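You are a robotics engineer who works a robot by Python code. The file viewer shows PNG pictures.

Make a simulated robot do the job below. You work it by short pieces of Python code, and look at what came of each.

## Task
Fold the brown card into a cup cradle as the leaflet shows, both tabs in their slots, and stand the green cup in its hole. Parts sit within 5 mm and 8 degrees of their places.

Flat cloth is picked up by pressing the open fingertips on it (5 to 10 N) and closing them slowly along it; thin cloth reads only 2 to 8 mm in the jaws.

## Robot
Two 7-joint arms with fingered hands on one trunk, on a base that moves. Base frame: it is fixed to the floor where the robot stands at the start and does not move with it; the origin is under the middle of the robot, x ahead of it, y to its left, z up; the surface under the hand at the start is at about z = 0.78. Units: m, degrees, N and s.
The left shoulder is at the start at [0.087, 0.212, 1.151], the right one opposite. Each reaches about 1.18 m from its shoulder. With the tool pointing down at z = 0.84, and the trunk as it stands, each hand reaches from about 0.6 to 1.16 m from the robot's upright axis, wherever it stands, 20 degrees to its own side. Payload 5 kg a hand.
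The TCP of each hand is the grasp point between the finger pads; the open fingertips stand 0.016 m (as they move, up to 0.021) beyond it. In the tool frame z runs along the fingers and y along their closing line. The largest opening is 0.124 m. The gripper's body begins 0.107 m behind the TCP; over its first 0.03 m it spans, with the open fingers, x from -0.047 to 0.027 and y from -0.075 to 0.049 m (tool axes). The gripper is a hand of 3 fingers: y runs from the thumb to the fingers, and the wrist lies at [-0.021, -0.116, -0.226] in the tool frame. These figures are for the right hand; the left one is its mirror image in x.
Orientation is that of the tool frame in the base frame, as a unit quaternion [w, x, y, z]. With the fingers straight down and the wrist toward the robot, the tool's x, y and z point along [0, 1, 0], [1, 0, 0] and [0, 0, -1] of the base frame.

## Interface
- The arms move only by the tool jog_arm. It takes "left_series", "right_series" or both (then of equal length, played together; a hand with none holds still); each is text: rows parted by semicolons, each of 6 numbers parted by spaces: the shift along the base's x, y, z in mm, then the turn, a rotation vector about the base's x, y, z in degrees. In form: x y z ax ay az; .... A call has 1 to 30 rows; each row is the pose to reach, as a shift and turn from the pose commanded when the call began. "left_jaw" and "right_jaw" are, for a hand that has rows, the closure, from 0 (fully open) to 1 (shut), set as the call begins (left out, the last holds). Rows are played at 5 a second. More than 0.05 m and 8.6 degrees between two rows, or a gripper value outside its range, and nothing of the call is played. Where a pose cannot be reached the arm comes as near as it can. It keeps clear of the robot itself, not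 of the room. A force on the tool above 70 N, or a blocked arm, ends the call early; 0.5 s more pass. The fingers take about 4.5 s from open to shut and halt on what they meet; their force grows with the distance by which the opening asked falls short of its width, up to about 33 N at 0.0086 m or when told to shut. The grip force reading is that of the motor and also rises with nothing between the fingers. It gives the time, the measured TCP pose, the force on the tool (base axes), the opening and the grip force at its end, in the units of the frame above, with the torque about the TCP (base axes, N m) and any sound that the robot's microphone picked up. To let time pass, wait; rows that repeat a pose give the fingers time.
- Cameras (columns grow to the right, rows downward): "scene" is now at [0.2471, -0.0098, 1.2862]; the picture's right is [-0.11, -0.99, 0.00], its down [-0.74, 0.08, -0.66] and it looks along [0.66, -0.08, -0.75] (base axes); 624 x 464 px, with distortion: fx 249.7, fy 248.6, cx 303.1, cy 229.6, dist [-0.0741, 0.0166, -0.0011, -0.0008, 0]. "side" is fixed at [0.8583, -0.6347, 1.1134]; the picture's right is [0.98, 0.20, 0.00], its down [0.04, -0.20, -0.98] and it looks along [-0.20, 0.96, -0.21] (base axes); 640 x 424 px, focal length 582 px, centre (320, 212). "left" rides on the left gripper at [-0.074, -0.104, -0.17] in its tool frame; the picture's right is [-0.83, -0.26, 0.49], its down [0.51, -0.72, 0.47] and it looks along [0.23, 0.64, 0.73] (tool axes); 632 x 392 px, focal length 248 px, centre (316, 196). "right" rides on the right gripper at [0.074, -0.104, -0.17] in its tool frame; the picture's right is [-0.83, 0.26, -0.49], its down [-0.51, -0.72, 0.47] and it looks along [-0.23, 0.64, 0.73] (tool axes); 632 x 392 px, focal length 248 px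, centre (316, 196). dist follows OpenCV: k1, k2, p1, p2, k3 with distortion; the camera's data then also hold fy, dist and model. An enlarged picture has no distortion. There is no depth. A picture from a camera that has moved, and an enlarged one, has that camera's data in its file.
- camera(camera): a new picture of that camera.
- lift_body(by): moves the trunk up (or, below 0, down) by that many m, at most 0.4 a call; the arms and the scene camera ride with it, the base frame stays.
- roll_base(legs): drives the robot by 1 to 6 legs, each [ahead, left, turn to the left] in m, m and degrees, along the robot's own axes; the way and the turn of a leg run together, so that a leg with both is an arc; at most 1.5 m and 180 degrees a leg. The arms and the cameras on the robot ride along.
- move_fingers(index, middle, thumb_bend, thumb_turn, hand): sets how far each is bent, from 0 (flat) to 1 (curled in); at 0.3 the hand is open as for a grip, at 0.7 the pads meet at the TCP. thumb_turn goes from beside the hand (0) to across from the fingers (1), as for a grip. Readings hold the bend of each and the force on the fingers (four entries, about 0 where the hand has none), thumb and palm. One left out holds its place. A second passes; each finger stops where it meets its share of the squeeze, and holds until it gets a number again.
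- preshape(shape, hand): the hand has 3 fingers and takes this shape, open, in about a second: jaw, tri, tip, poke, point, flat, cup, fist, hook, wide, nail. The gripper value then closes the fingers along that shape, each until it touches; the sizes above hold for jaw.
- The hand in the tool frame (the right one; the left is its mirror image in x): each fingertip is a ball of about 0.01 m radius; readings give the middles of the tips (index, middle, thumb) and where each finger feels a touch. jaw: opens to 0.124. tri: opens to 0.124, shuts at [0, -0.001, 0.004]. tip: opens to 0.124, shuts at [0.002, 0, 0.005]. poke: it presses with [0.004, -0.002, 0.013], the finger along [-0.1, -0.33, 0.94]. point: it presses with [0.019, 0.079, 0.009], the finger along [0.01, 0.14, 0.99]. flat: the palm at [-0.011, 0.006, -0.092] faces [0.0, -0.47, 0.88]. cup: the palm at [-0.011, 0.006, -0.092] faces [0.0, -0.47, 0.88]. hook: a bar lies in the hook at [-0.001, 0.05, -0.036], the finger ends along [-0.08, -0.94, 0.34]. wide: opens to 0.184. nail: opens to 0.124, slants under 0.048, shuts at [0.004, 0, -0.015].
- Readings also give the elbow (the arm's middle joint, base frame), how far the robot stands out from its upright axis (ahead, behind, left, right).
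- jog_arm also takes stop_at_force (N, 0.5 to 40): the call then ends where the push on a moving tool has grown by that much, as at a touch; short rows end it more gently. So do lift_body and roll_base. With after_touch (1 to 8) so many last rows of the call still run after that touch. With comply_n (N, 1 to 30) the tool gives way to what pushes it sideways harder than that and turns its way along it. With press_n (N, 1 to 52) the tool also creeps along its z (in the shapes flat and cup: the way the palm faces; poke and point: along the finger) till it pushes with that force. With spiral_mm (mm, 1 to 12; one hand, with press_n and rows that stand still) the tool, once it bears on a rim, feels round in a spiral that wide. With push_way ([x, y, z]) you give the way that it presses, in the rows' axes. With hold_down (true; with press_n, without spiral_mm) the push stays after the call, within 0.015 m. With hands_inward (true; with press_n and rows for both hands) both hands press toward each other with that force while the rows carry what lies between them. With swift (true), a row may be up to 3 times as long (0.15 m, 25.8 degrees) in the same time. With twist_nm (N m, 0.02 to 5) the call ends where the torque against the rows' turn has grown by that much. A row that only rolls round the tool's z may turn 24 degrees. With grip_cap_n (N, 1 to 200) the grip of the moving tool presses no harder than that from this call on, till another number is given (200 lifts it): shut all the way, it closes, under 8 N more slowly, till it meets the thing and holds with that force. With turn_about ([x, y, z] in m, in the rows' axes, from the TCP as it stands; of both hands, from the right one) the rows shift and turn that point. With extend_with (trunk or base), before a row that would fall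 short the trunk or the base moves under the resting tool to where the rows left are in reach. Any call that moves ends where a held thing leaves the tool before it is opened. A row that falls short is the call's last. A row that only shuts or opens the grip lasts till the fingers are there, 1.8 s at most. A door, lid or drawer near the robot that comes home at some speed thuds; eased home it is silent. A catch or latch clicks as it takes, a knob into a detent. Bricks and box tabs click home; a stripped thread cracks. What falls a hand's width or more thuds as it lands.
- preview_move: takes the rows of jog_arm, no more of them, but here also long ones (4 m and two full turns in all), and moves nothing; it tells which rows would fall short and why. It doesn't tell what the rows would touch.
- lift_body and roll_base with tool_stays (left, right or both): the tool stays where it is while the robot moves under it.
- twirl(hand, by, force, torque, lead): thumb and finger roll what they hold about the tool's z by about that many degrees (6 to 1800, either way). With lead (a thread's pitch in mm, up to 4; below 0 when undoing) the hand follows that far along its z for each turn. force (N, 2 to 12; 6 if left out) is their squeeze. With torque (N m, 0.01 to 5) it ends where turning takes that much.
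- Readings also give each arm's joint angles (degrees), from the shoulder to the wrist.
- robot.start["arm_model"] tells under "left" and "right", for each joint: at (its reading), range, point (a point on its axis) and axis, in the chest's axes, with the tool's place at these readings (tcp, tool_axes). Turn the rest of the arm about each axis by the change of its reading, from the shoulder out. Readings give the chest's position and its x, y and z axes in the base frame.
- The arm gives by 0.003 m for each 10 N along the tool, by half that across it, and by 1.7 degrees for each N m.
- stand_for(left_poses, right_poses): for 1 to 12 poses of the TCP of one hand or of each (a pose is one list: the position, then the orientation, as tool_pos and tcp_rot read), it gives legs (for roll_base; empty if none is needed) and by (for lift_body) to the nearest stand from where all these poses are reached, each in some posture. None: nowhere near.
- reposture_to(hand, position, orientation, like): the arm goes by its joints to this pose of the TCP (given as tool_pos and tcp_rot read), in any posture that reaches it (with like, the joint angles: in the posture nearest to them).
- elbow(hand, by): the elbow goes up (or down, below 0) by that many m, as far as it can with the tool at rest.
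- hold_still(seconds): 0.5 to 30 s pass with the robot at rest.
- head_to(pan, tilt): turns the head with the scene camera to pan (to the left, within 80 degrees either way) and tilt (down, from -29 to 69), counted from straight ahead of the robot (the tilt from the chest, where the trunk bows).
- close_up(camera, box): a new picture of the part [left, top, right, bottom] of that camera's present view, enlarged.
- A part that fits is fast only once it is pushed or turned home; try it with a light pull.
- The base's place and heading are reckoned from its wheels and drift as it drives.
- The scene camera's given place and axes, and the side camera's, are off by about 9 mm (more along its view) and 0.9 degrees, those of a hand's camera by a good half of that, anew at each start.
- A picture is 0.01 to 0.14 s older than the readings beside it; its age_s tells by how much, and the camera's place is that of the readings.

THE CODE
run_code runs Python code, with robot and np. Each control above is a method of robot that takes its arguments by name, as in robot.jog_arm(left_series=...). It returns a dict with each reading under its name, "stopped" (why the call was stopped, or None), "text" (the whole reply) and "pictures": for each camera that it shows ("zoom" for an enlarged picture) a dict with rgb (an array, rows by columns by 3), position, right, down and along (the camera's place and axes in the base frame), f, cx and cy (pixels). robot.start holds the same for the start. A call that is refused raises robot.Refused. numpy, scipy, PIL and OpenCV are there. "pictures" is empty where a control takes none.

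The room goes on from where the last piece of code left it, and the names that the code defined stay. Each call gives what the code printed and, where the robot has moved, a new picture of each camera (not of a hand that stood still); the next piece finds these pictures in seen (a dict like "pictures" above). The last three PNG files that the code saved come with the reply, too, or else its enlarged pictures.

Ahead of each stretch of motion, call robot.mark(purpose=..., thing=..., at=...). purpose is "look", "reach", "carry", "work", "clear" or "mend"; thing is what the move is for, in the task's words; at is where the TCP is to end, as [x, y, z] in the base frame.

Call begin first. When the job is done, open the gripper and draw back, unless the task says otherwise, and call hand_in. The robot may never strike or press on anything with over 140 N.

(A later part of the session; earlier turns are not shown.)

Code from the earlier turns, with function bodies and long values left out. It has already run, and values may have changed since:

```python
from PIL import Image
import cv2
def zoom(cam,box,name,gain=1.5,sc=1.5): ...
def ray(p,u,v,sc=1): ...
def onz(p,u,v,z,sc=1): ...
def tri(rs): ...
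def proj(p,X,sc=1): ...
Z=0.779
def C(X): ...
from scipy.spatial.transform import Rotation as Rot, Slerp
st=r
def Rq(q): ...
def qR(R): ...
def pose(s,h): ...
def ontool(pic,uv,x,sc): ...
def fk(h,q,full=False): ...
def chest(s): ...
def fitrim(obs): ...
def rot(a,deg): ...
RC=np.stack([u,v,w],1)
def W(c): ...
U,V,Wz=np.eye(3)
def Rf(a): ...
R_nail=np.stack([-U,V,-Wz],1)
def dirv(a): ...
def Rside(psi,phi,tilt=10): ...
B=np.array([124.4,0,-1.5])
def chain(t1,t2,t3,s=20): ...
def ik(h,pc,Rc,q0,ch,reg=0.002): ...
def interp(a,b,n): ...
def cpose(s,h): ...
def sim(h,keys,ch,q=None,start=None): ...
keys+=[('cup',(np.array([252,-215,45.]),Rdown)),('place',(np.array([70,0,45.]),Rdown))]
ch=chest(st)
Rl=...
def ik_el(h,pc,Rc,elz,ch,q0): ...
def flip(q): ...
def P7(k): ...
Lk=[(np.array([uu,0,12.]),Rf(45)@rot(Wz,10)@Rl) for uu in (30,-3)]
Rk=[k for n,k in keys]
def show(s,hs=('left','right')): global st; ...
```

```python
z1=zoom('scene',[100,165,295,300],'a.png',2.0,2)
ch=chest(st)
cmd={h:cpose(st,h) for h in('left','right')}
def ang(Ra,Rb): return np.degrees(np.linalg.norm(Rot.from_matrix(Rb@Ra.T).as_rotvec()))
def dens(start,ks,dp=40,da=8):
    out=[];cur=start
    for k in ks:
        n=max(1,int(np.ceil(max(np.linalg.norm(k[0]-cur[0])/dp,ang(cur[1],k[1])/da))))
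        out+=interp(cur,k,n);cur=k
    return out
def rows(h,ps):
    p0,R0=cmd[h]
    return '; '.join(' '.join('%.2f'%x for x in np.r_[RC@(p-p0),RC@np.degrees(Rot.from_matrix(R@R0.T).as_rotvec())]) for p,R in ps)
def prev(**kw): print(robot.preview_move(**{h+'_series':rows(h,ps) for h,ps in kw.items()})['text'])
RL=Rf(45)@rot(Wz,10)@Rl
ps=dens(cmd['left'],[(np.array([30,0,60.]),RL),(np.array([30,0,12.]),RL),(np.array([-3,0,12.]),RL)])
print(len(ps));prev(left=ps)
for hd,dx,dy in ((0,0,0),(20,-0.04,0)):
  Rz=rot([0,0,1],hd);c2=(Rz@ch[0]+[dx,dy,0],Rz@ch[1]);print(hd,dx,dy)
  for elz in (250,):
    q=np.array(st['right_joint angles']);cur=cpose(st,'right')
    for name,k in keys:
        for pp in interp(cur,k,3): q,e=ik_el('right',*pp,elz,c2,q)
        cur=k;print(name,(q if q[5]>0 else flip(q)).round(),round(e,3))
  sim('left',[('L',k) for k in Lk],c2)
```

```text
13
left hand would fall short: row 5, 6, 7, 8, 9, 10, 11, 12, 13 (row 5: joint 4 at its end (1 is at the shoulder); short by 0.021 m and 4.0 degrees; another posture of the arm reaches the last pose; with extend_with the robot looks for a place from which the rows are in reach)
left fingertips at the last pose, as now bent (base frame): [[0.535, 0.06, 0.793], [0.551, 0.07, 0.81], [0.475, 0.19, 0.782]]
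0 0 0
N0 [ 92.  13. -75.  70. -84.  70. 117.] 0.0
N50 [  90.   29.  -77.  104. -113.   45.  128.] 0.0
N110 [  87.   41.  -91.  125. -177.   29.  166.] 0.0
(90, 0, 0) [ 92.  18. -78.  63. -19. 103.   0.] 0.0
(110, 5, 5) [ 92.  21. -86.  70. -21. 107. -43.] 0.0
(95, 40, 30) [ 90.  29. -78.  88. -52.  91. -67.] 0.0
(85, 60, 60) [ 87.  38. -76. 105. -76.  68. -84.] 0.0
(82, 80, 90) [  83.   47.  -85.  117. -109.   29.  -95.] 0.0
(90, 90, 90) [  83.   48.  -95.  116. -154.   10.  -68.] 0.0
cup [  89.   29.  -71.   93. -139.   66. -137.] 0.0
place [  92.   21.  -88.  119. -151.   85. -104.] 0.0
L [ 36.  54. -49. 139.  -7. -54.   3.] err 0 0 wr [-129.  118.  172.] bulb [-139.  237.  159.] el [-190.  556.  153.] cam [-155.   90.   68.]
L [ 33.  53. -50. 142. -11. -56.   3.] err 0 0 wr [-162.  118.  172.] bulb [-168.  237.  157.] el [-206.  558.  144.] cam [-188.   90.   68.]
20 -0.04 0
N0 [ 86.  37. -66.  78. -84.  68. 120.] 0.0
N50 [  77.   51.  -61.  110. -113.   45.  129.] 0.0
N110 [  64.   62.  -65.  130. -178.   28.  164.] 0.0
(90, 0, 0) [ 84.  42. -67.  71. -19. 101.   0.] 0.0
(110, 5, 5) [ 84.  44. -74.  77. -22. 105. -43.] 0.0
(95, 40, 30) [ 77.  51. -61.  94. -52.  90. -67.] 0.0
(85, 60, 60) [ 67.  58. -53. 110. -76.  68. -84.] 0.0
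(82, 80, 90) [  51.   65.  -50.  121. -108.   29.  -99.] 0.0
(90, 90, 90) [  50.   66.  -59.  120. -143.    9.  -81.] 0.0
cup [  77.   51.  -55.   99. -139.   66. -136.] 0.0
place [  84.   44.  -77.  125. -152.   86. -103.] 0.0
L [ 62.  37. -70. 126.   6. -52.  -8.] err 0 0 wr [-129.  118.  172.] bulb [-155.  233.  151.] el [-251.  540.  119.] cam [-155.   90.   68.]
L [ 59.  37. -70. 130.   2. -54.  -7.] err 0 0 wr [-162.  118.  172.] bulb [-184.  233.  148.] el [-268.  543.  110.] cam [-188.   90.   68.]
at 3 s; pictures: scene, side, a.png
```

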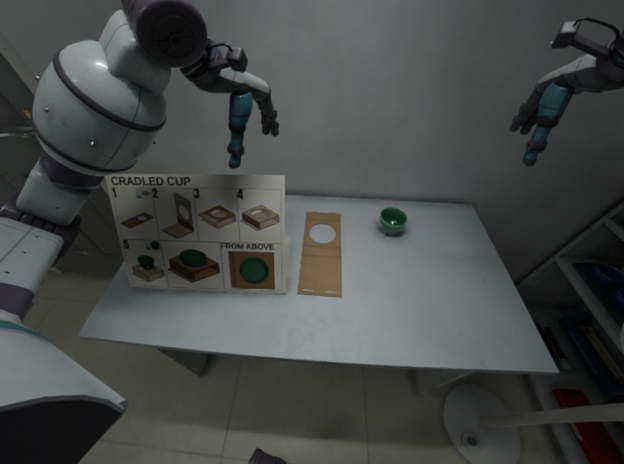

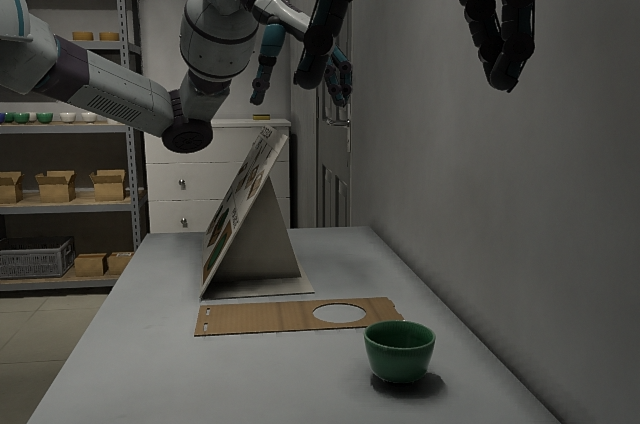

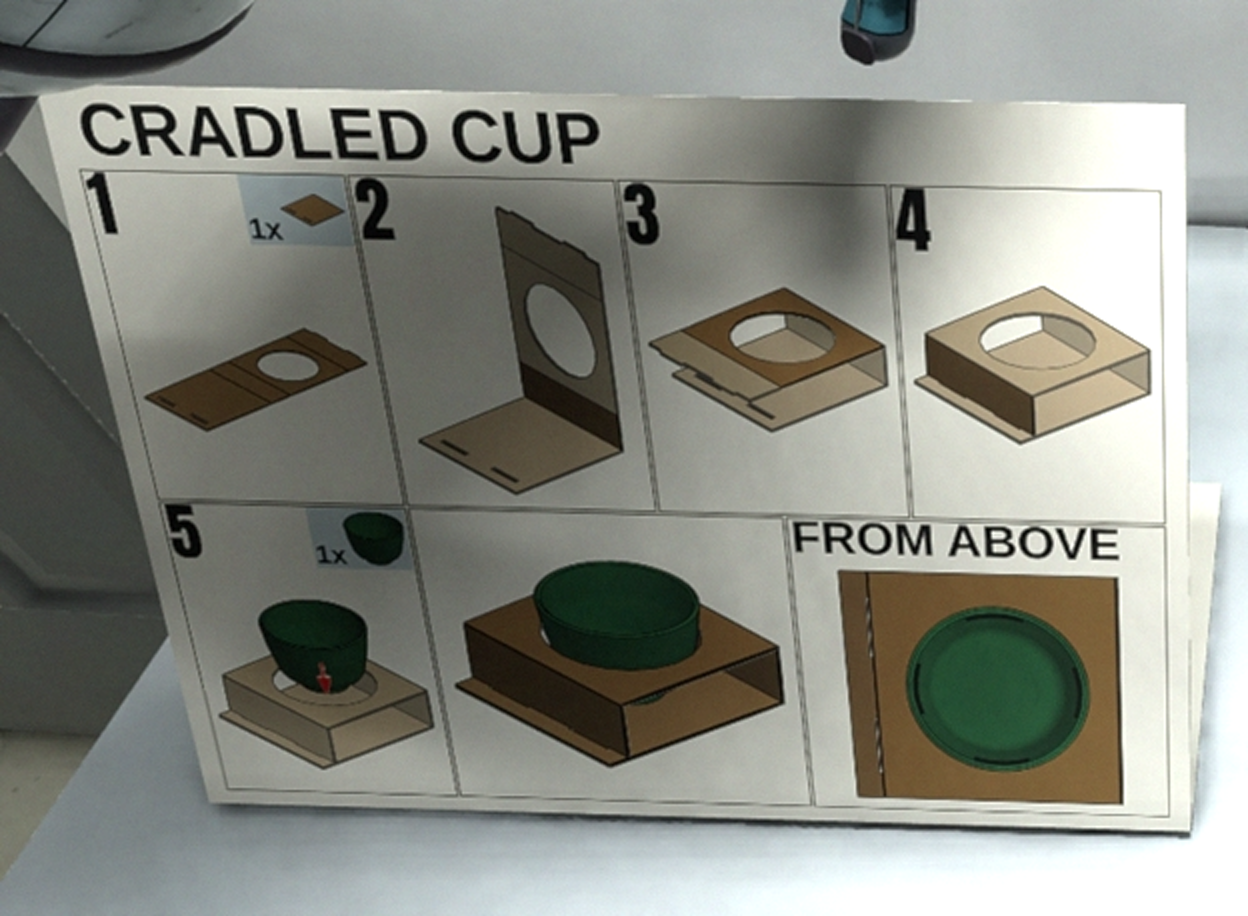

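```python
show(robot.roll_base(legs=[[-0.045,0,20]],tool_stays='both'))
print(st['robot x, y, heading'],st['chest position'],st['chest axes'])
```

```text
t 6.4 stopped: None
left tcp [164.6 152.9 327.3] F [0.5 0.4 0.2] T [0.04 0.01 0.01] open 0.1234 grip 0.1 jaw [0.3, 0.3, 0.3, 0.97] ff [0.0, 0.0, 0.0, 0.0, 0.0, 0.0]
   q [87.8, 30.2, -35.8, 113.0, 49.9, -103.3, 32.0] elbow [-109.  496.  261.]
   tips tool [[-8.7, 70.0, 3.5], [15.9, 70.5, 5.0], [0.3, -72.1, 2.2]] card [[227.4, 120.6, 323.4], [236.3, 143.6, 321.9], [97.0, 178.0, 325.5]]
right tcp [ 182.8 -403.9  353.4] F [ 0.  -0.2 -0.7] T [ 0.05 -0.02 -0.01] open 0.1239 grip 0.0 jaw [0.3, 0.3, 0.3, 0.97] ff [0.0, 0.0, 0.0, 0.0, 0.0, 0.0]
   q [104.7, 69.1, -57.4, 104.4, -118.7, 86.9, -130.8] elbow [-296. -584.  422.]
   tips tool [[9.7, 70.8, 4.4], [-15.7, 71.6, 4.9], [-0.1, -72.3, 2.0]] card [[252.6, -418.9, 348.9], [244.7, -443.1, 348.3], [114.8, -379.3, 351.5]]
[-0.0444, -0.0084, 19.9] [0.009, 0.0112, 1.2382] [[0.8307, 0.2983, -0.4701], [-0.338, 0.9412, 0.0001], [0.4424, 0.1588, 0.8826]]
at 6 s; pictures: scene, right, left, side
```

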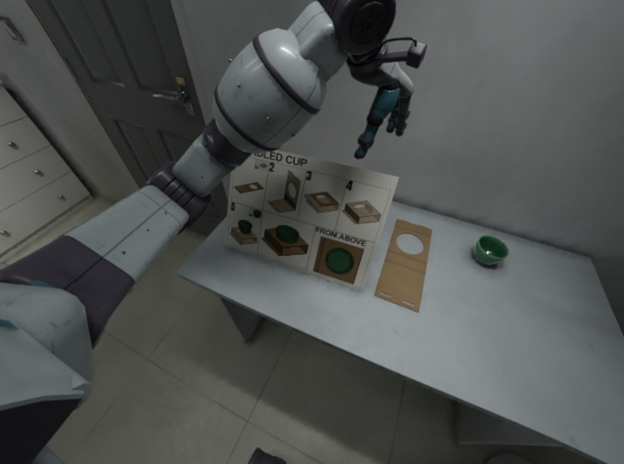

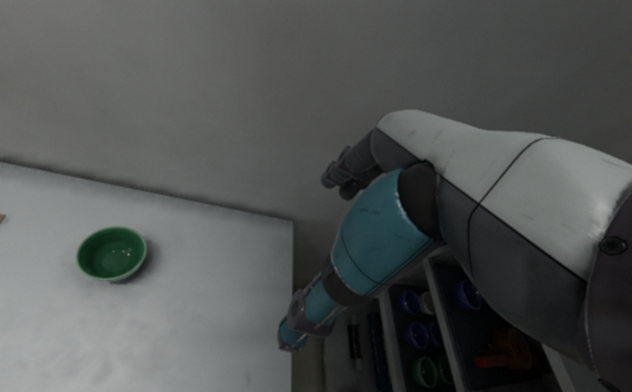

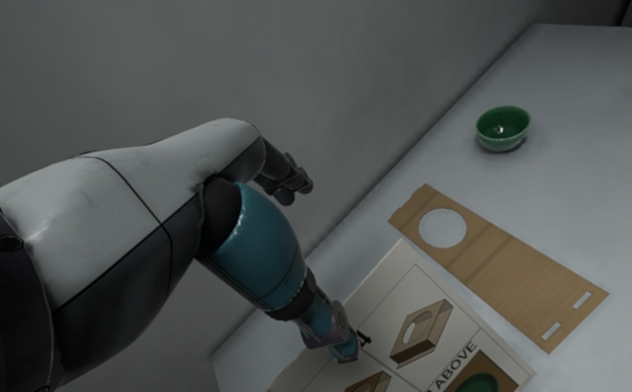

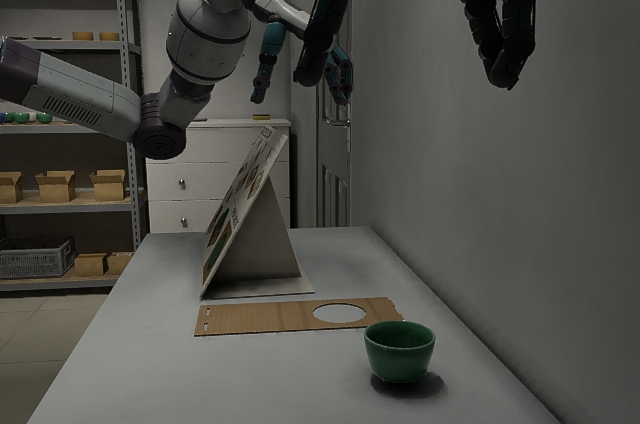

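```python
robot.mark(purpose='look',thing='brown card',at=st['left_tool_pos'])
robot.head_to(pan=-10,tilt=48)
robot.mark(purpose='reach',thing='brown card',at=[float(x) for x in W([30,0,12])])
robot.preshape(shape='poke',hand='left')
show(robot.preshape(shape='nail',hand='right'))
zh=zoom('side',[230,0,560,130],'a.png',3.0,2)
zs=zoom('scene',[230,180,360,295],'b.png',1.6,2)
zh3=zoom('scene',[130,20,290,160],'c.png',2.0,1.7)
```

```text
t 10.3 stopped: None
left tcp [164.7 153.2 329. ] F [-0.1 -0.2  0.5] T [0. 0. 0.] open 0.0 grip 0.0 poke [0.7, 0.93, 1.0, 1.0] ff [0.0, 0.0, 0.1, 0.0, 0.0, 0.1]
   q [87.8, 30.2, -35.8, 113.0, 49.9, -103.3, 32.0] elbow [-111.  497.  261.]
   tips tool [[-5.0, 1.6, 3.9], [12.9, -5.3, -57.3], [-9.1, -4.5, -50.2]] card [[164.5, 147.9, 325.1], [164.4, 167.2, 386.3], [157.6, 146.3, 379.2]]
right tcp [ 182.3 -403.7  353.8] F [-0.7 -0.1  0.7] T [-0.01  0.    0.  ] open 0.1161 grip 0.0 nail [0.31, 0.92, 0.3, 0.97] ff [0.1, 0.0, 0.0, 0.1, 0.0, 0.0]
   q [104.7, 69.0, -57.4, 104.4, -118.7, 86.9, -130.8] elbow [-300. -584.  424.]
   tips tool [[0.3, 71.4, 3.1], [-13.1, -4.1, -56.0], [-0.1, -72.3, 2.0]] card [[249.6, -427.7, 350.8], [173.9, -414.8, 409.7], [114.4, -379.1, 351.7]]
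at 11 s; pictures: scene, right, left, side, a.png, b.png, c.png
```

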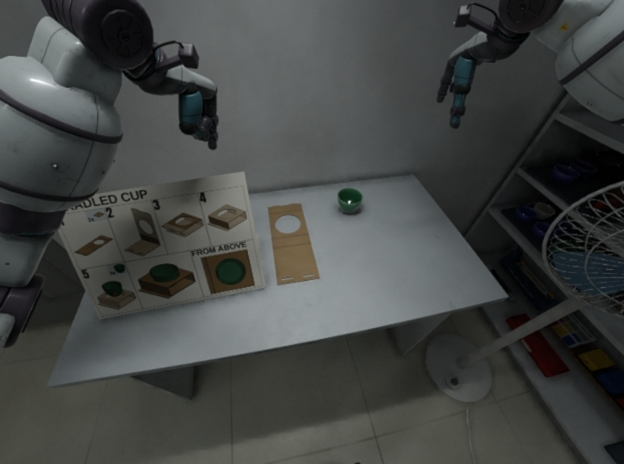

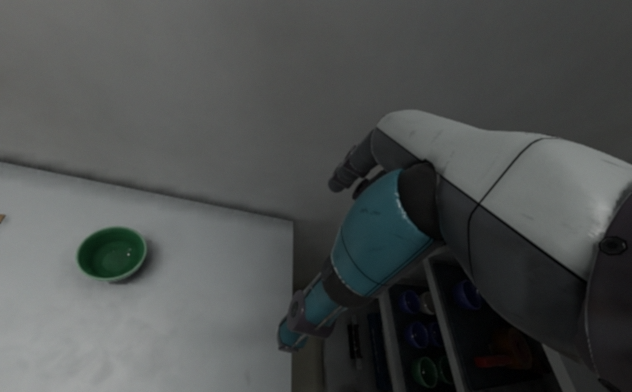

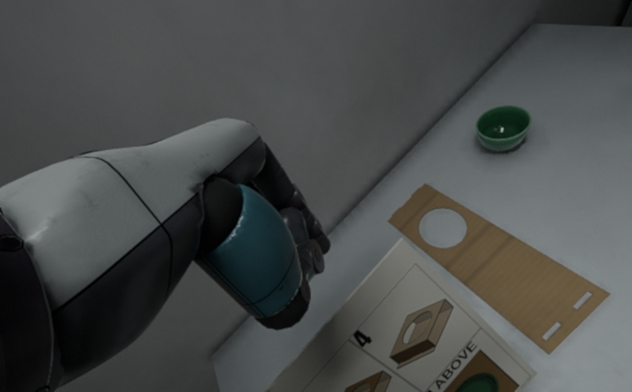

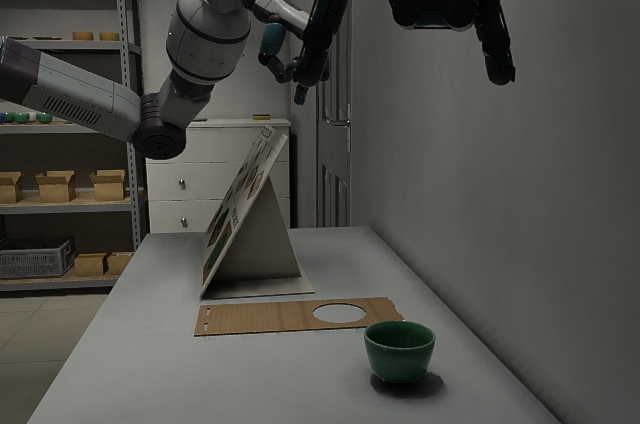

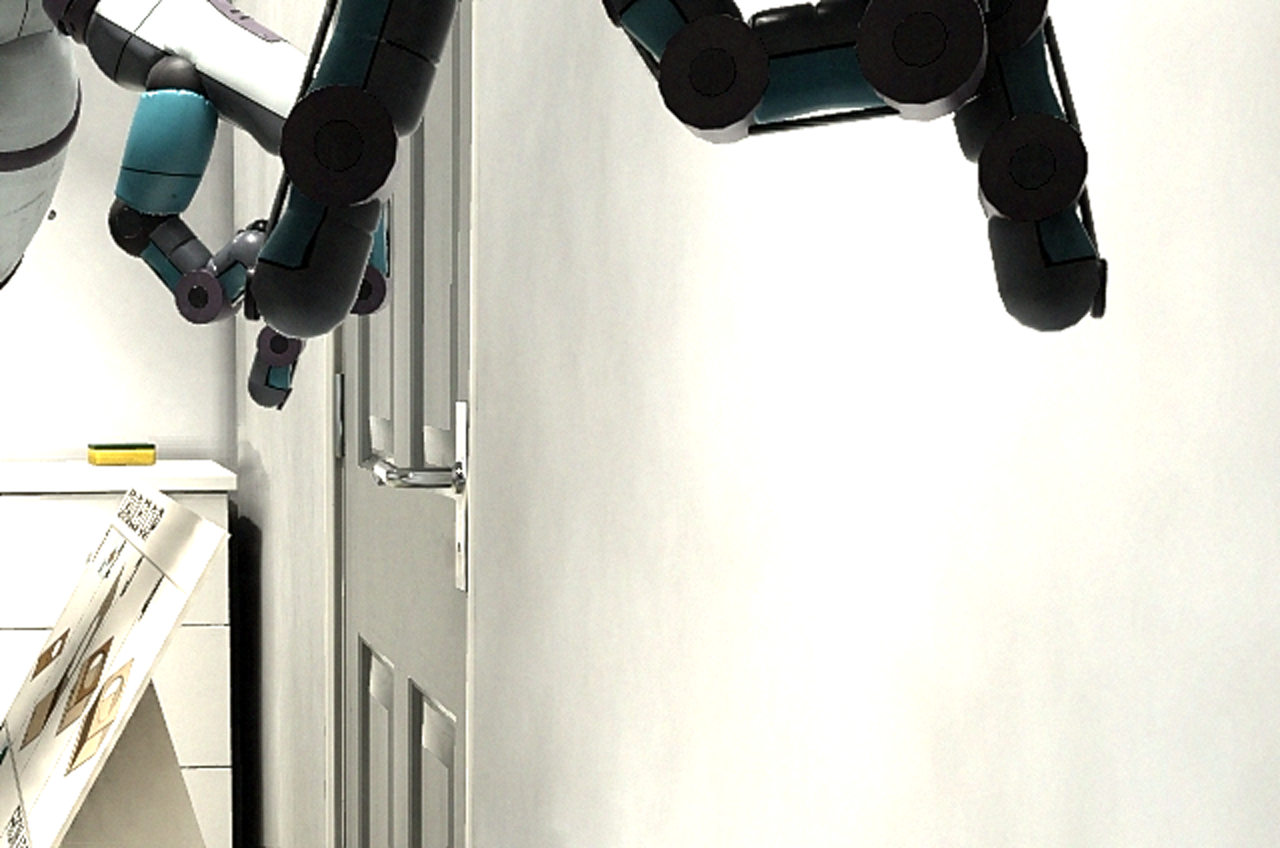

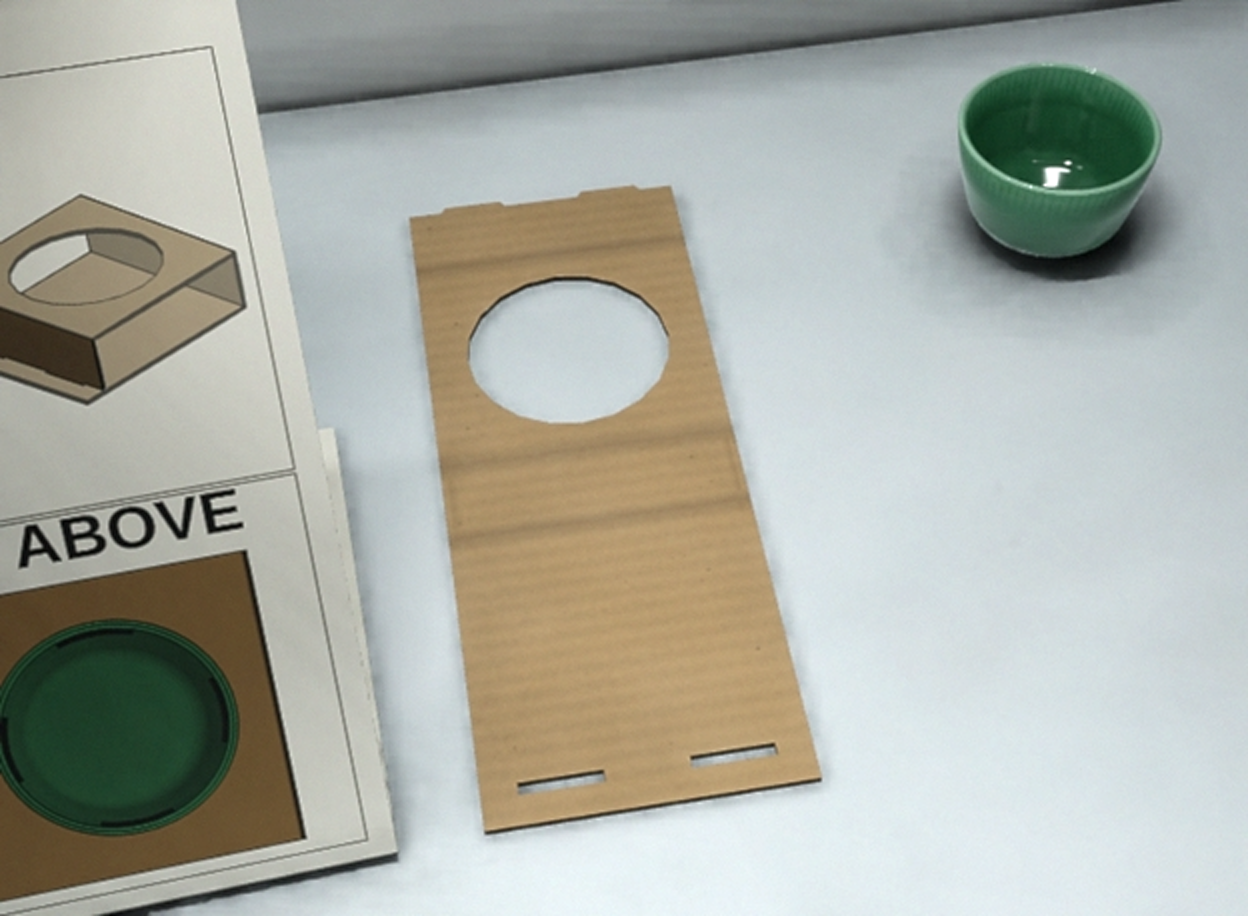

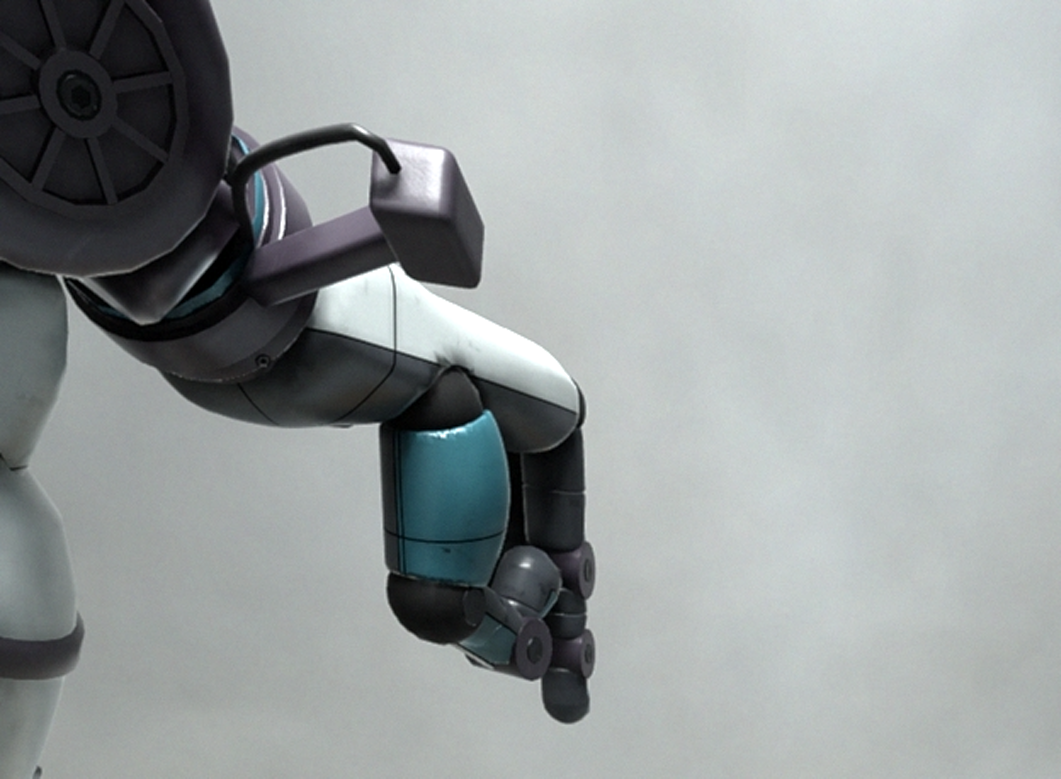

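```python
p,R=pose(st,'right')
off=ontool(zh,(1050,278),0,2)-np.array([0.3,71.4,3.1]);print(off,ontool(zh,(310,285),0,2)-np.array([0,-72.3,2]))
for k,uv,x in [('mdip',(712,70),-.024),('mpip',(918,40),-.025),('idip',(1032,165),-.008)]: print(k,ontool(zh,uv,x,2)-off)
p,R=pose(st,'left')
off=ontool(zh,(269,387),-.005,2)-np.array([-5,1.6,3.9]);print(off)
for k,uv,x in [('tip',(198,296),-.018),('tmcp',(130,226),-.012),('idip',(279,345),-.017),('mpip',(364,290),.005)]: print(k,ontool(zh,uv,x,2)-off)
for k,uv in dict(nL=(484,831),nR=(821,778),fL=(410,218),fR=(671,186),s1=(517,783),s2=(775,744)).items(): print(k,C(onz(zs,*uv,Z,2)))
ch=chest(st);cmd={h:cpose(st,h) for h in('left','right')}
ps=dens(cmd['left'],[(np.array([30,0,60.]),RL),(np.array([30,0,12.]),RL),(np.array([-3,0,12.]),RL)])
prev(left=ps)
q0=np.array(st['right_joint angles'])
tgt=(np.array([212,-58,70.]),R_nail)
q1,e=ik_el('right',*tgt,260,ch,np.array([86,37,-66,78,-84,68,120.]));print(q1,e)
pts_t=np.array([[0,71,3],[0,-72,2],[74,-104,-170],[0,45,-95],[-21,-116,-226]])
for t in np.linspace(0,1,9):
    pp,RR=fk('right',q0+(q1-q0)*t);pp=ch[0]+ch[1]@pp;RR=RC.T@ch[1]@RR
    print(t,(C(pp)+pts_t@RR.T).round().tolist())
```

```text
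[-0.3     6.5625  4.0756] [ 0.     10.9017  5.4998]
mdip [-23.7     10.0078 -32.3083]
mpip [-24.7     44.9442 -36.2656]
idip [ -7.7     66.3948 -16.4167]
[-0.     10.798   7.5875]
tip [-18.     -25.8184 -33.7373]
tmcp [-12.     -57.0233 -62.824 ]
idip [-17.       8.9451 -13.6475]
mpip [  5.      40.8266 -36.6623]
nL [-0.6104 55.3452  0.    ]
nR [ -1.1037 -61.2189   0.    ]
fL [307.3081  53.7287   0.    ]
fR [307.2821 -63.1949   0.    ]
s1 [15.7929 42.116   0.    ]
s2 [ 15.0483 -48.4586   0.    ]
every row is in reach
left fingertips at the last pose, as now bent (base frame): [[0.508, 0.122, 0.784], [0.475, 0.12, 0.839], [0.467, 0.113, 0.82]]
[ 87.1949  36.5352 -59.164   81.524  -85.7744  74.7317 124.1326] 6.079169195077365e-15
0.0 [[249.0, -428.0, 351.0], [115.0, -379.0, 352.0], [110.0, -299.0, 524.0], [225.0, -419.0, 449.0], [66.0, -384.0, 580.0]]
0.125 [[271.0, -388.0, 312.0], [166.0, -295.0, 340.0], [175.0, -290.0, 530.0], [243.0, -408.0, 407.0], [97.0, -366.0, 551.0]]
0.25 [[283.0, -348.0, 268.0], [225.0, -237.0, 338.0], [230.0, -305.0, 516.0], [246.0, -387.0, 354.0], [127.0, -345.0, 520.0]]
0.375 [[284.0, -303.0, 221.0], [284.0, -210.0, 330.0], [263.0, -329.0, 476.0], [235.0, -350.0, 297.0], [153.0, -322.0, 486.0]]
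0.5 [[275.0, -251.0, 175.0], [329.0, -207.0, 300.0], [268.0, -346.0, 414.0], [217.0, -295.0, 246.0], [176.0, -297.0, 451.0]]
0.625 [[259.0, -191.0, 135.0], [347.0, -212.0, 245.0], [246.0, -339.0, 344.0], [200.0, -225.0, 210.0], [196.0, -269.0, 413.0]]
0.75 [[240.0, -124.0, 103.0], [330.0, -209.0, 176.0], [205.0, -303.0, 284.0], [191.0, -149.0, 188.0], [212.0, -239.0, 375.0]]
0.875 [[224.0, -55.0, 82.0], [280.0, -183.0, 111.0], [163.0, -240.0, 249.0], [195.0, -76.0, 177.0], [224.0, -208.0, 336.0]]
1.0 [[212.0, 13.0, 67.0], [212.0, -130.0, 68.0], [138.0, -162.0, 240.0], [212.0, -13.0, 165.0], [233.0, -174.0, 296.0]]
at 13 s; pictures: scene, side
```

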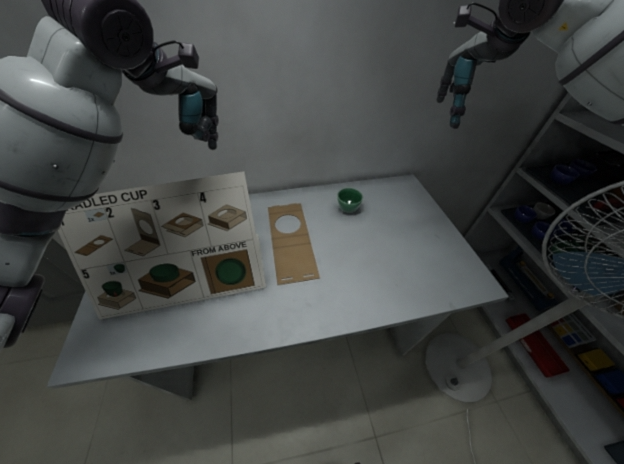

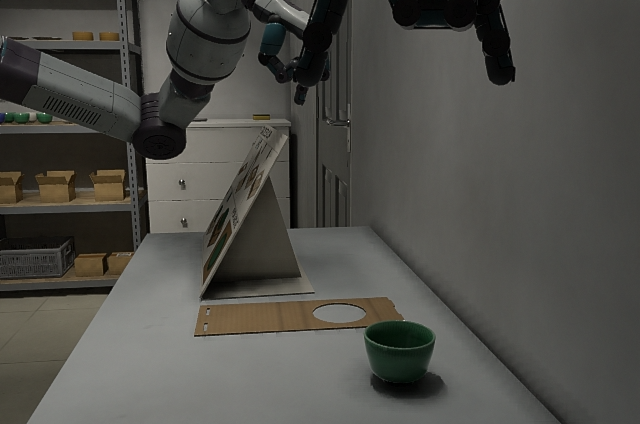

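```python
def seg(a,b,r0,r1=None,n=4):
    r1=r0 if r1 is None else r1
    return [list(np.array(a)*(1-t)+np.array(b)*t)+[r0*(1-t)+r1*t] for t in np.linspace(0,1,n)]
def handsph(h,shape):
    s=[]
    for x in (12,-15): s+=seg([x,38,-100],[x-5,-50,-150],18,26,6)
    s+=seg([-21,-70,-165],[-21,-160,-285],38,52,4)+[[74,-108,-178,26]]+seg([60,-104,-175],[0,-85,-175],12)
    s+=seg([-13,42,-96],[-15,45,-36],12)+seg([-15,45,-36],[-14,10,-32],12,11)
    s+=seg([14,42,-96],[10,22,-42],12)+seg([10,22,-42],[5,5,4],12,10)
    if shape=='poke': s+=seg([5,-33,-112],[12,-57,-63],19,15)+seg([12,-57,-63],[15,-26,-34],14,12)
    else: s+=seg([0,-33,-112],[0,-30,-60],19,15)+seg([0,-30,-60],[0,-12,4],14,10)
    s=np.array(s)
    if h=='left': s[:,0]*=-1
    return s
def world(s,k): return np.c_[k[0]+s[:,:3]@k[1].T,s[:,3]]
def d_leaf(s):
    e=np.array([147,0,260.]);L=np.linalg.norm(e);e/=L;n=np.array([-e[2],0,e[0]]);P=s[:,:3]-[-4,0,0]
    a=P@e;return (np.sqrt(np.maximum(0,np.maximum(-a,a-L))**2+(P@n)**2+np.maximum(0,86-P[:,1])**2)-s[:,3]).min()
def d_cup(s):
    rr=np.maximum(0,np.hypot(s[:,0]-250,s[:,1]+217)-42);return (np.hypot(rr,np.maximum(0,s[:,2]-56))-s[:,3]).min()
def d_hh(a,b): return (np.linalg.norm(a[:,None,:3]-b[None,:,:3],axis=2)-a[:,None,3]-b[None,:,3]).min()
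HL=handsph('left','poke');HR=handsph('right','tip')
tipL=np.array([-5,1.6,3.9])
RL=Rf(45)@rot(Wz,5)@Rl
def Lpose(ball): return (np.array(ball,float)-RL@tipL,RL)
Lpath=dens(cmd['left'],[(np.array([95,60,270.]),interp(cmd['left'],(np.zeros(3),RL),3)[0][1]),Lpose([34,30,45])])
print([round(d_leaf(world(HL,k))) for k in Lpath])
for ball in ([34,30,10],[2,0,10],[2,30,10]):
    L=world(HL,Lpose(ball));print(ball,'leaf',d_leaf(L))
    print([(n,round(d_hh(L,world(HR,k))),round(d_cup(world(HR,k)))) for n,k in keys[:-2]])
prev(left=Lpath)
```

```text
[41, 27, 26, 44, 41, 39, 39, 40, 42, 36, 29]
[34, 30, 10] leaf 15.619170082873659
[('N0', 159, 84), ('N50', 101, 116), ('N110', -8, 169), ('(90, 0, 0)', 126, -6), ('(110, 5, 5)', 68, -9), ('(95, 40, 30)', 33, 91), ('(85, 60, 60)', 18, 133), ('(82, 80, 90)', 9, 140), ('(90, 90, 90)', 27, 154)]
[2, 0, 10] leaf 56.43100022764204
[('N0', 188, 84), ('N50', 119, 116), ('N110', 7, 169), ('(90, 0, 0)', 137, -6), ('(110, 5, 5)', 67, -9), ('(95, 40, 30)', 33, 91), ('(85, 60, 60)', 23, 133), ('(82, 80, 90)', -7, 140), ('(90, 90, 90)', 13, 154)]
[2, 30, 10] leaf 37.24709437536679
[('N0', 190, 84), ('N50', 126, 116), ('N110', 18, 169), ('(90, 0, 0)', 147, -6), ('(110, 5, 5)', 87, -9), ('(95, 40, 30)', 51, 91), ('(85, 60, 60)', 33, 133), ('(82, 80, 90)', 13, 140), ('(90, 90, 90)', 29, 154)]
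every row is in reach
left fingertips at the last pose, as now bent (base frame): [[0.532, 0.165, 0.823], [0.5, 0.162, 0.879], [0.491, 0.156, 0.859]]
at 16 s; pictures: scene, side
```

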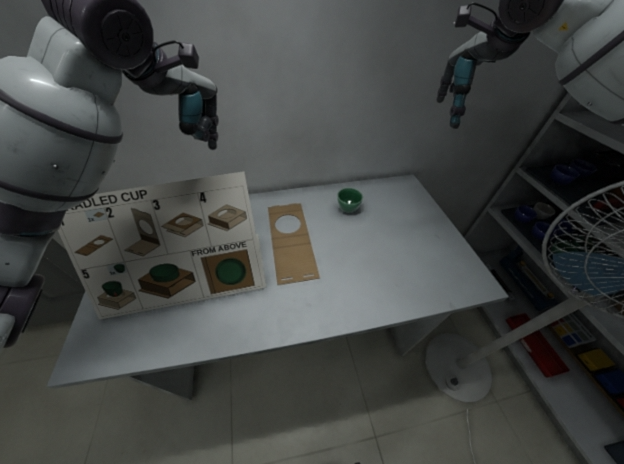

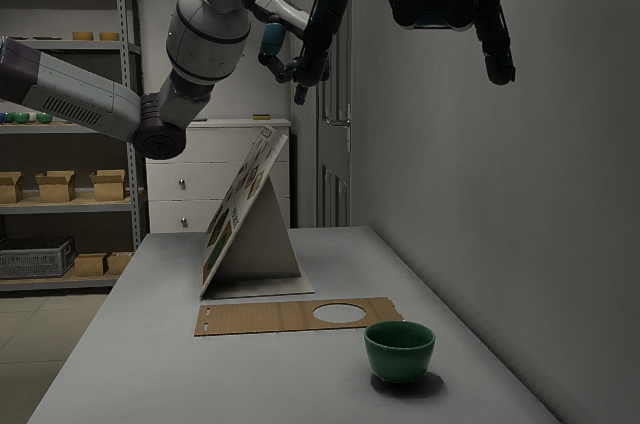

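```python
def jog(left=None,right=None,**kw):
    a={}
    if left is not None: a['left_series']=rows('left',left)
    if right is not None: a['right_series']=rows('right',right)
    s=robot.jog_arm(**a,**kw)
    for h,ps in(('left',left),('right',right)):
        if ps is not None: cmd[h]=ps[-1] if (s['stopped'] is None and 'press_n' not in kw) else (cpose(s,h)[0],ps[-1][1] if s['stopped'] is None else cpose(s,h)[1])
    show(s)
    return s
def mark(p,t,c): robot.mark(purpose=p,thing=t,at=[float(x) for x in W(c)])
Lpath=dens(cmd['left'],[(np.array([90,55,275.]),interp(cmd['left'],(np.zeros(3),RL),3)[0][1]),Lpose([28,22,35])])
mark('reach','brown card',Lpath[-1][0])
s=jog(left=Lpath)
tgt=(np.array([200,-62,85.]),R_nail)
q1,e=ik_el('right',*tgt,260,chest(st),q1)
mark('reach','brown card',[218,-54,0])
show(robot.reposture_to(hand='right',position=P7(tgt)[:3],orientation=P7(tgt)[3:],like=[float(x) for x in q1]))
cmd['right']=tgt
```

```text
t 18.1 stopped: None
  > left joints allow a turn about the tool's z of: [240.0, -100.0]
left tcp [27.6 24.9 41.9] F [0.1 0.2 0.3] T [ 0.    0.   -0.01] open 0.0 grip 0.2 poke [0.7, 0.93, 1.0, 1.0] ff [0.0, 0.0, 0.1, 0.0, 0.1, 0.0]
   q [67.2, 41.6, -70.6, 129.4, 14.3, -52.0, -12.5] elbow [-241.  567.  164.]
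   tips tool [[-5.0, 1.6, 3.9], [12.9, -5.3, -57.3], [-9.1, -4.5, -50.2]] card [[27.0, 22.9, 35.7], [-4.4, 31.0, 91.1], [-14.7, 28.4, 70.5]]
    left joints allow a turn about the tool's z of [240.0, -100.0]
right tcp [ 182.8 -403.4  353.5] F [-0.4  0.5 -0.5] T [-0.    0.02  0.03] open 0.1161 grip 0.1 nail [0.31, 0.93, 0.3, 0.97] ff [0.0, 0.0, 0.0, 0.0, 0.0, 0.0]
   q [104.7, 69.1, -57.4, 104.4, -118.7, 86.9, -130.8] elbow [-300. -584.  424.]
   tips tool [[0.3, 71.4, 3.1], [-12.9, -4.1, -56.7], [0.2, -73.1, 2.3]] card [[250.0, -427.5, 350.5], [174.4, -414.3, 410.1], [114.1, -378.2, 351.1]]
t 25.0 stopped: None
left tcp [27.6 24.6 42. ] F [0.2 0.3 0.3] T [-0.   -0.01 -0.02] open 0.0 grip 0.0 poke [0.7, 0.93, 1.0, 1.0] ff [0.0, 0.1, 0.0, 0.0, 0.0, 0.0]
   q [67.3, 41.6, -70.5, 129.4, 14.7, -52.0, -12.4] elbow [-241.  567.  164.]
   tips tool [[-5.0, 1.6, 3.9], [12.9, -5.3, -57.3], [-9.1, -4.5, -50.2]] card [[26.9, 22.6, 35.8], [-4.0, 30.7, 91.4], [-14.5, 28.1, 70.9]]
right tcp [199.6 -62.9  84.7] F [ 0.3 -0.7  0.3] T [ 0.03 -0.01 -0.02] open 0.1161 grip 0.0 nail [0.31, 0.93, 0.3, 0.97] ff [0.0, 0.0, 0.1, 0.0, 0.0, 0.0]
   q [85.9, 37.7, -56.4, 84.9, -86.9, 76.3, 126.2] elbow [-149. -418.  254.]
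   tips tool [[0.3, 71.4, 3.1], [-12.9, -4.1, -56.7], [0.2, -73.1, 2.3]] card [[199.5, 8.5, 81.7], [212.3, -67.1, 141.4], [199.3, -136.0, 82.3]]
at 25 s; pictures: scene, right, left, side
```

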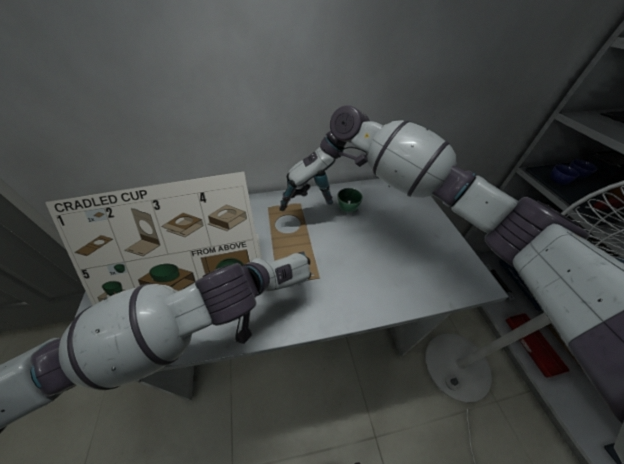

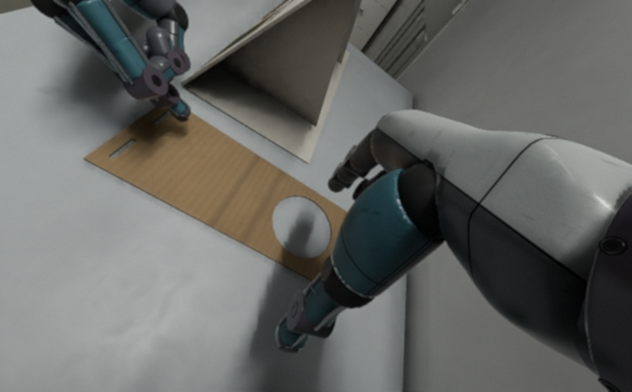

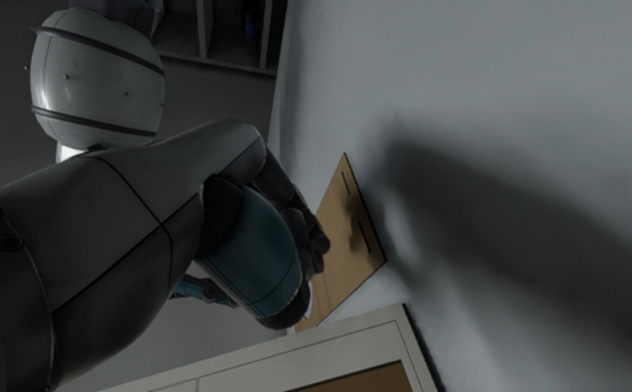

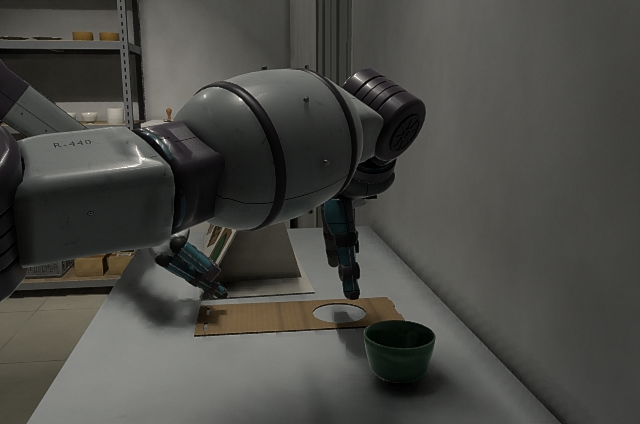

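```python
def cardlines(t=(0,0,0),dx=(0,0,0),yaw=0):
    L=[];Cc,D,E=chain(*t,s=35);A=np.array([0,0,-1.5]);ps=[A,B,Cc,D,E];an=[0,t[0],t[0]+t[1],sum(t)]
    for i in range(4):
        n=1.5*dirv(an[i]+90);a,b=ps[i]+n,ps[i+1]+n
        L.append([a+58.3*V,b+58.3*V,b-58.3*V,a-58.3*V,a+58.3*V])
    hc=(Cc+D)/2+1.5*dirv(an[2]+90);L.append([hc+42*(np.cos(a)*dirv(an[2])+np.sin(a)*V) for a in np.linspace(0,2*np.pi,30)])
    for s in(1,-1): L.append([np.array([a,s*b,0]) for a,b in((11.7,15),(16.3,15),(16.3,45),(11.7,45),(11.7,15))])
    Rz=rot(Wz,yaw) if yaw else np.eye(3)
    return [[Rz@x+dx for x in l] for l in L]
def overlay(pic,name,lines=(),balls=(),gain=1.8,sc=2):
    im=np.clip(pic['rgb'].astype(float)*gain,0,255).astype(np.uint8);im=cv2.resize(im,None,fx=sc,fy=sc,interpolation=cv2.INTER_CUBIC)
    for l in lines: cv2.polylines(im,[np.array([proj(pic,W(x),sc) for x in l]).round().astype(np.int32)],False,(255,0,0),1,cv2.LINE_AA)
    for b in balls:
        c=proj(pic,W(b),sc);rr=0.01*pic['f']*sc/((W(b)-pic['position'])@pic['along'])
        if rr>0: cv2.circle(im,tuple(int(x) for x in c.round()),int(rr),(255,255,0),1,cv2.LINE_AA)
    Image.fromarray(im).save(name)
def tips(h,s=None):
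    s=s or st;p,R=cpose(s,h);return p+np.array(s[h+'_fingertips'])*1000@R.T
def cu(cam,box): return robot.close_up(camera=cam,box=box)['pictures']['zoom']
balls=[tips('left')[0],tips('right')[0],tips('right')[2]]
zr=cu('right',[70,80,390,365]);overlay(zr,'a.png',cardlines(),balls)
zs=cu('scene',[255,180,365,262]);overlay(zs,'b.png',cardlines(),balls)
zd=cu('side',[180,240,420,350]);overlay(zd,'c.png',cardlines(),balls)
s_hover=st
```

```text
at 28 s; pictures: a.png, b.png, c.png
```

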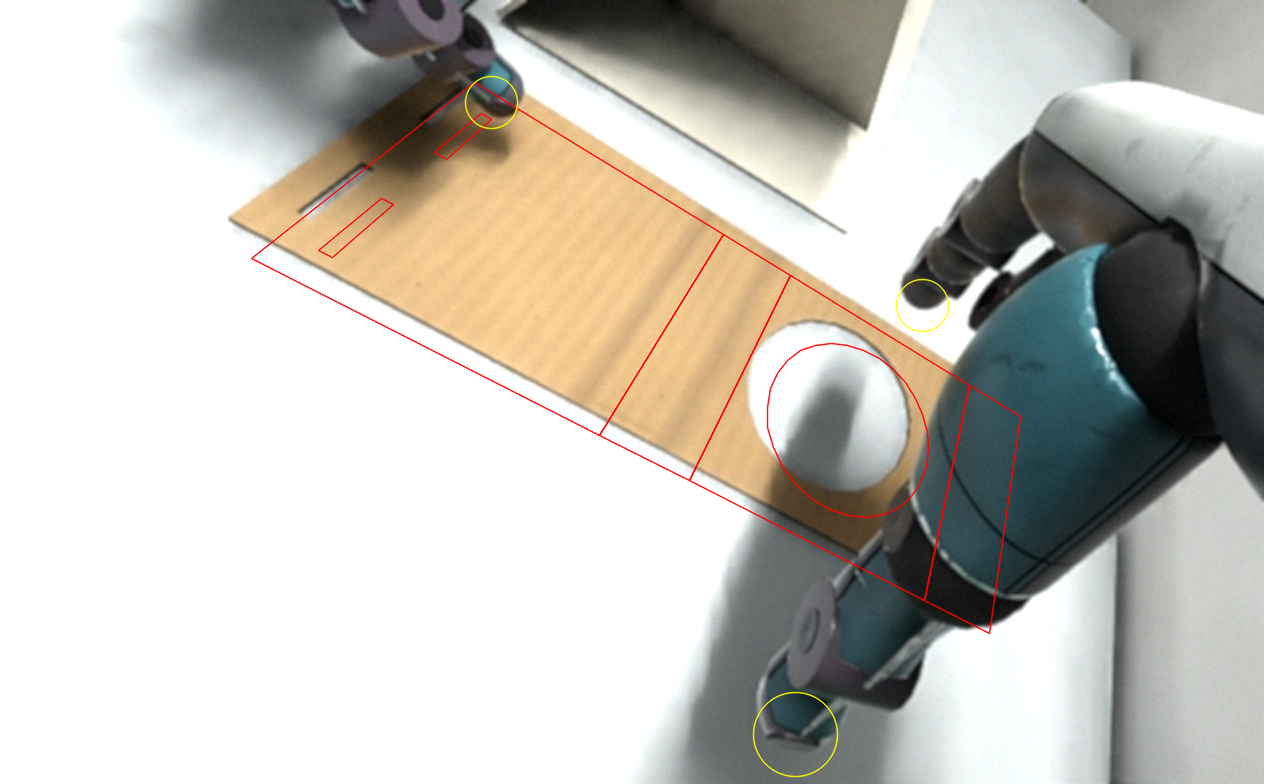

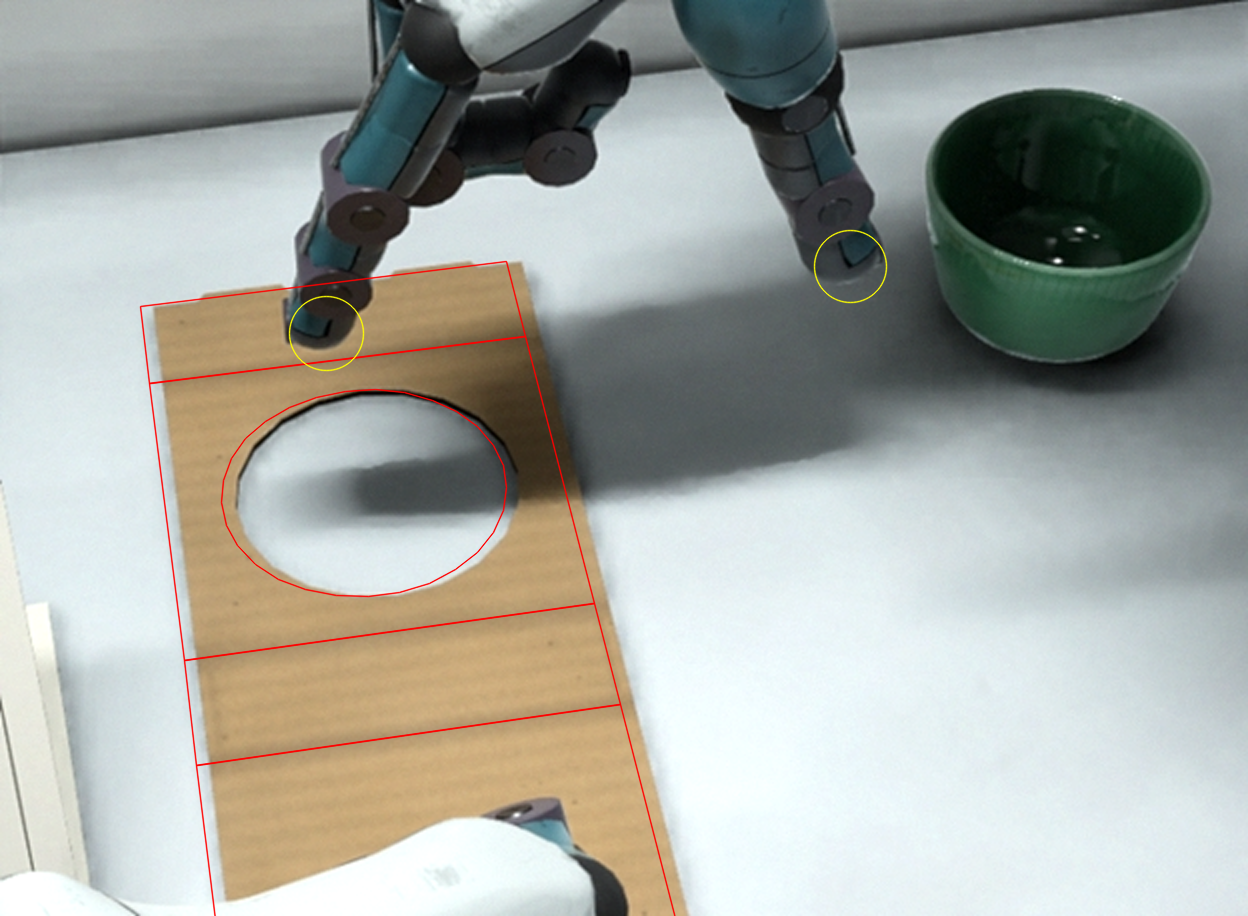

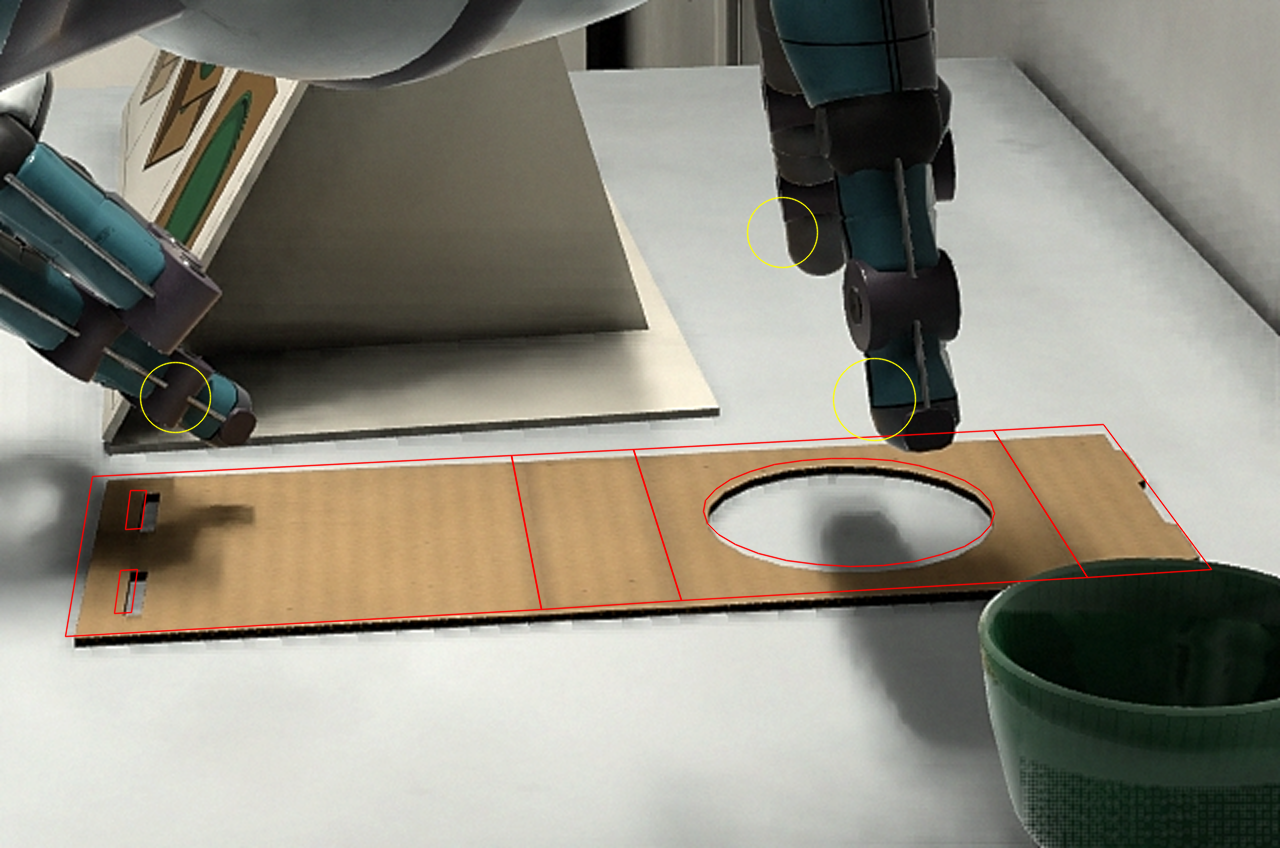

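```python
zl=cu('left',[270,140,410,335]);overlay(zl,'a.png',[],[],2.5)
zr2=cu('right',[255,150,375,360]);overlay(zr2,'b.png',[],[],1.5)
zl2=cu('left',[290,205,400,275]);overlay(zl2,'c.png',[],[],3.0)
```

```text
at 31 s; pictures: a.png, b.png, c.png
```

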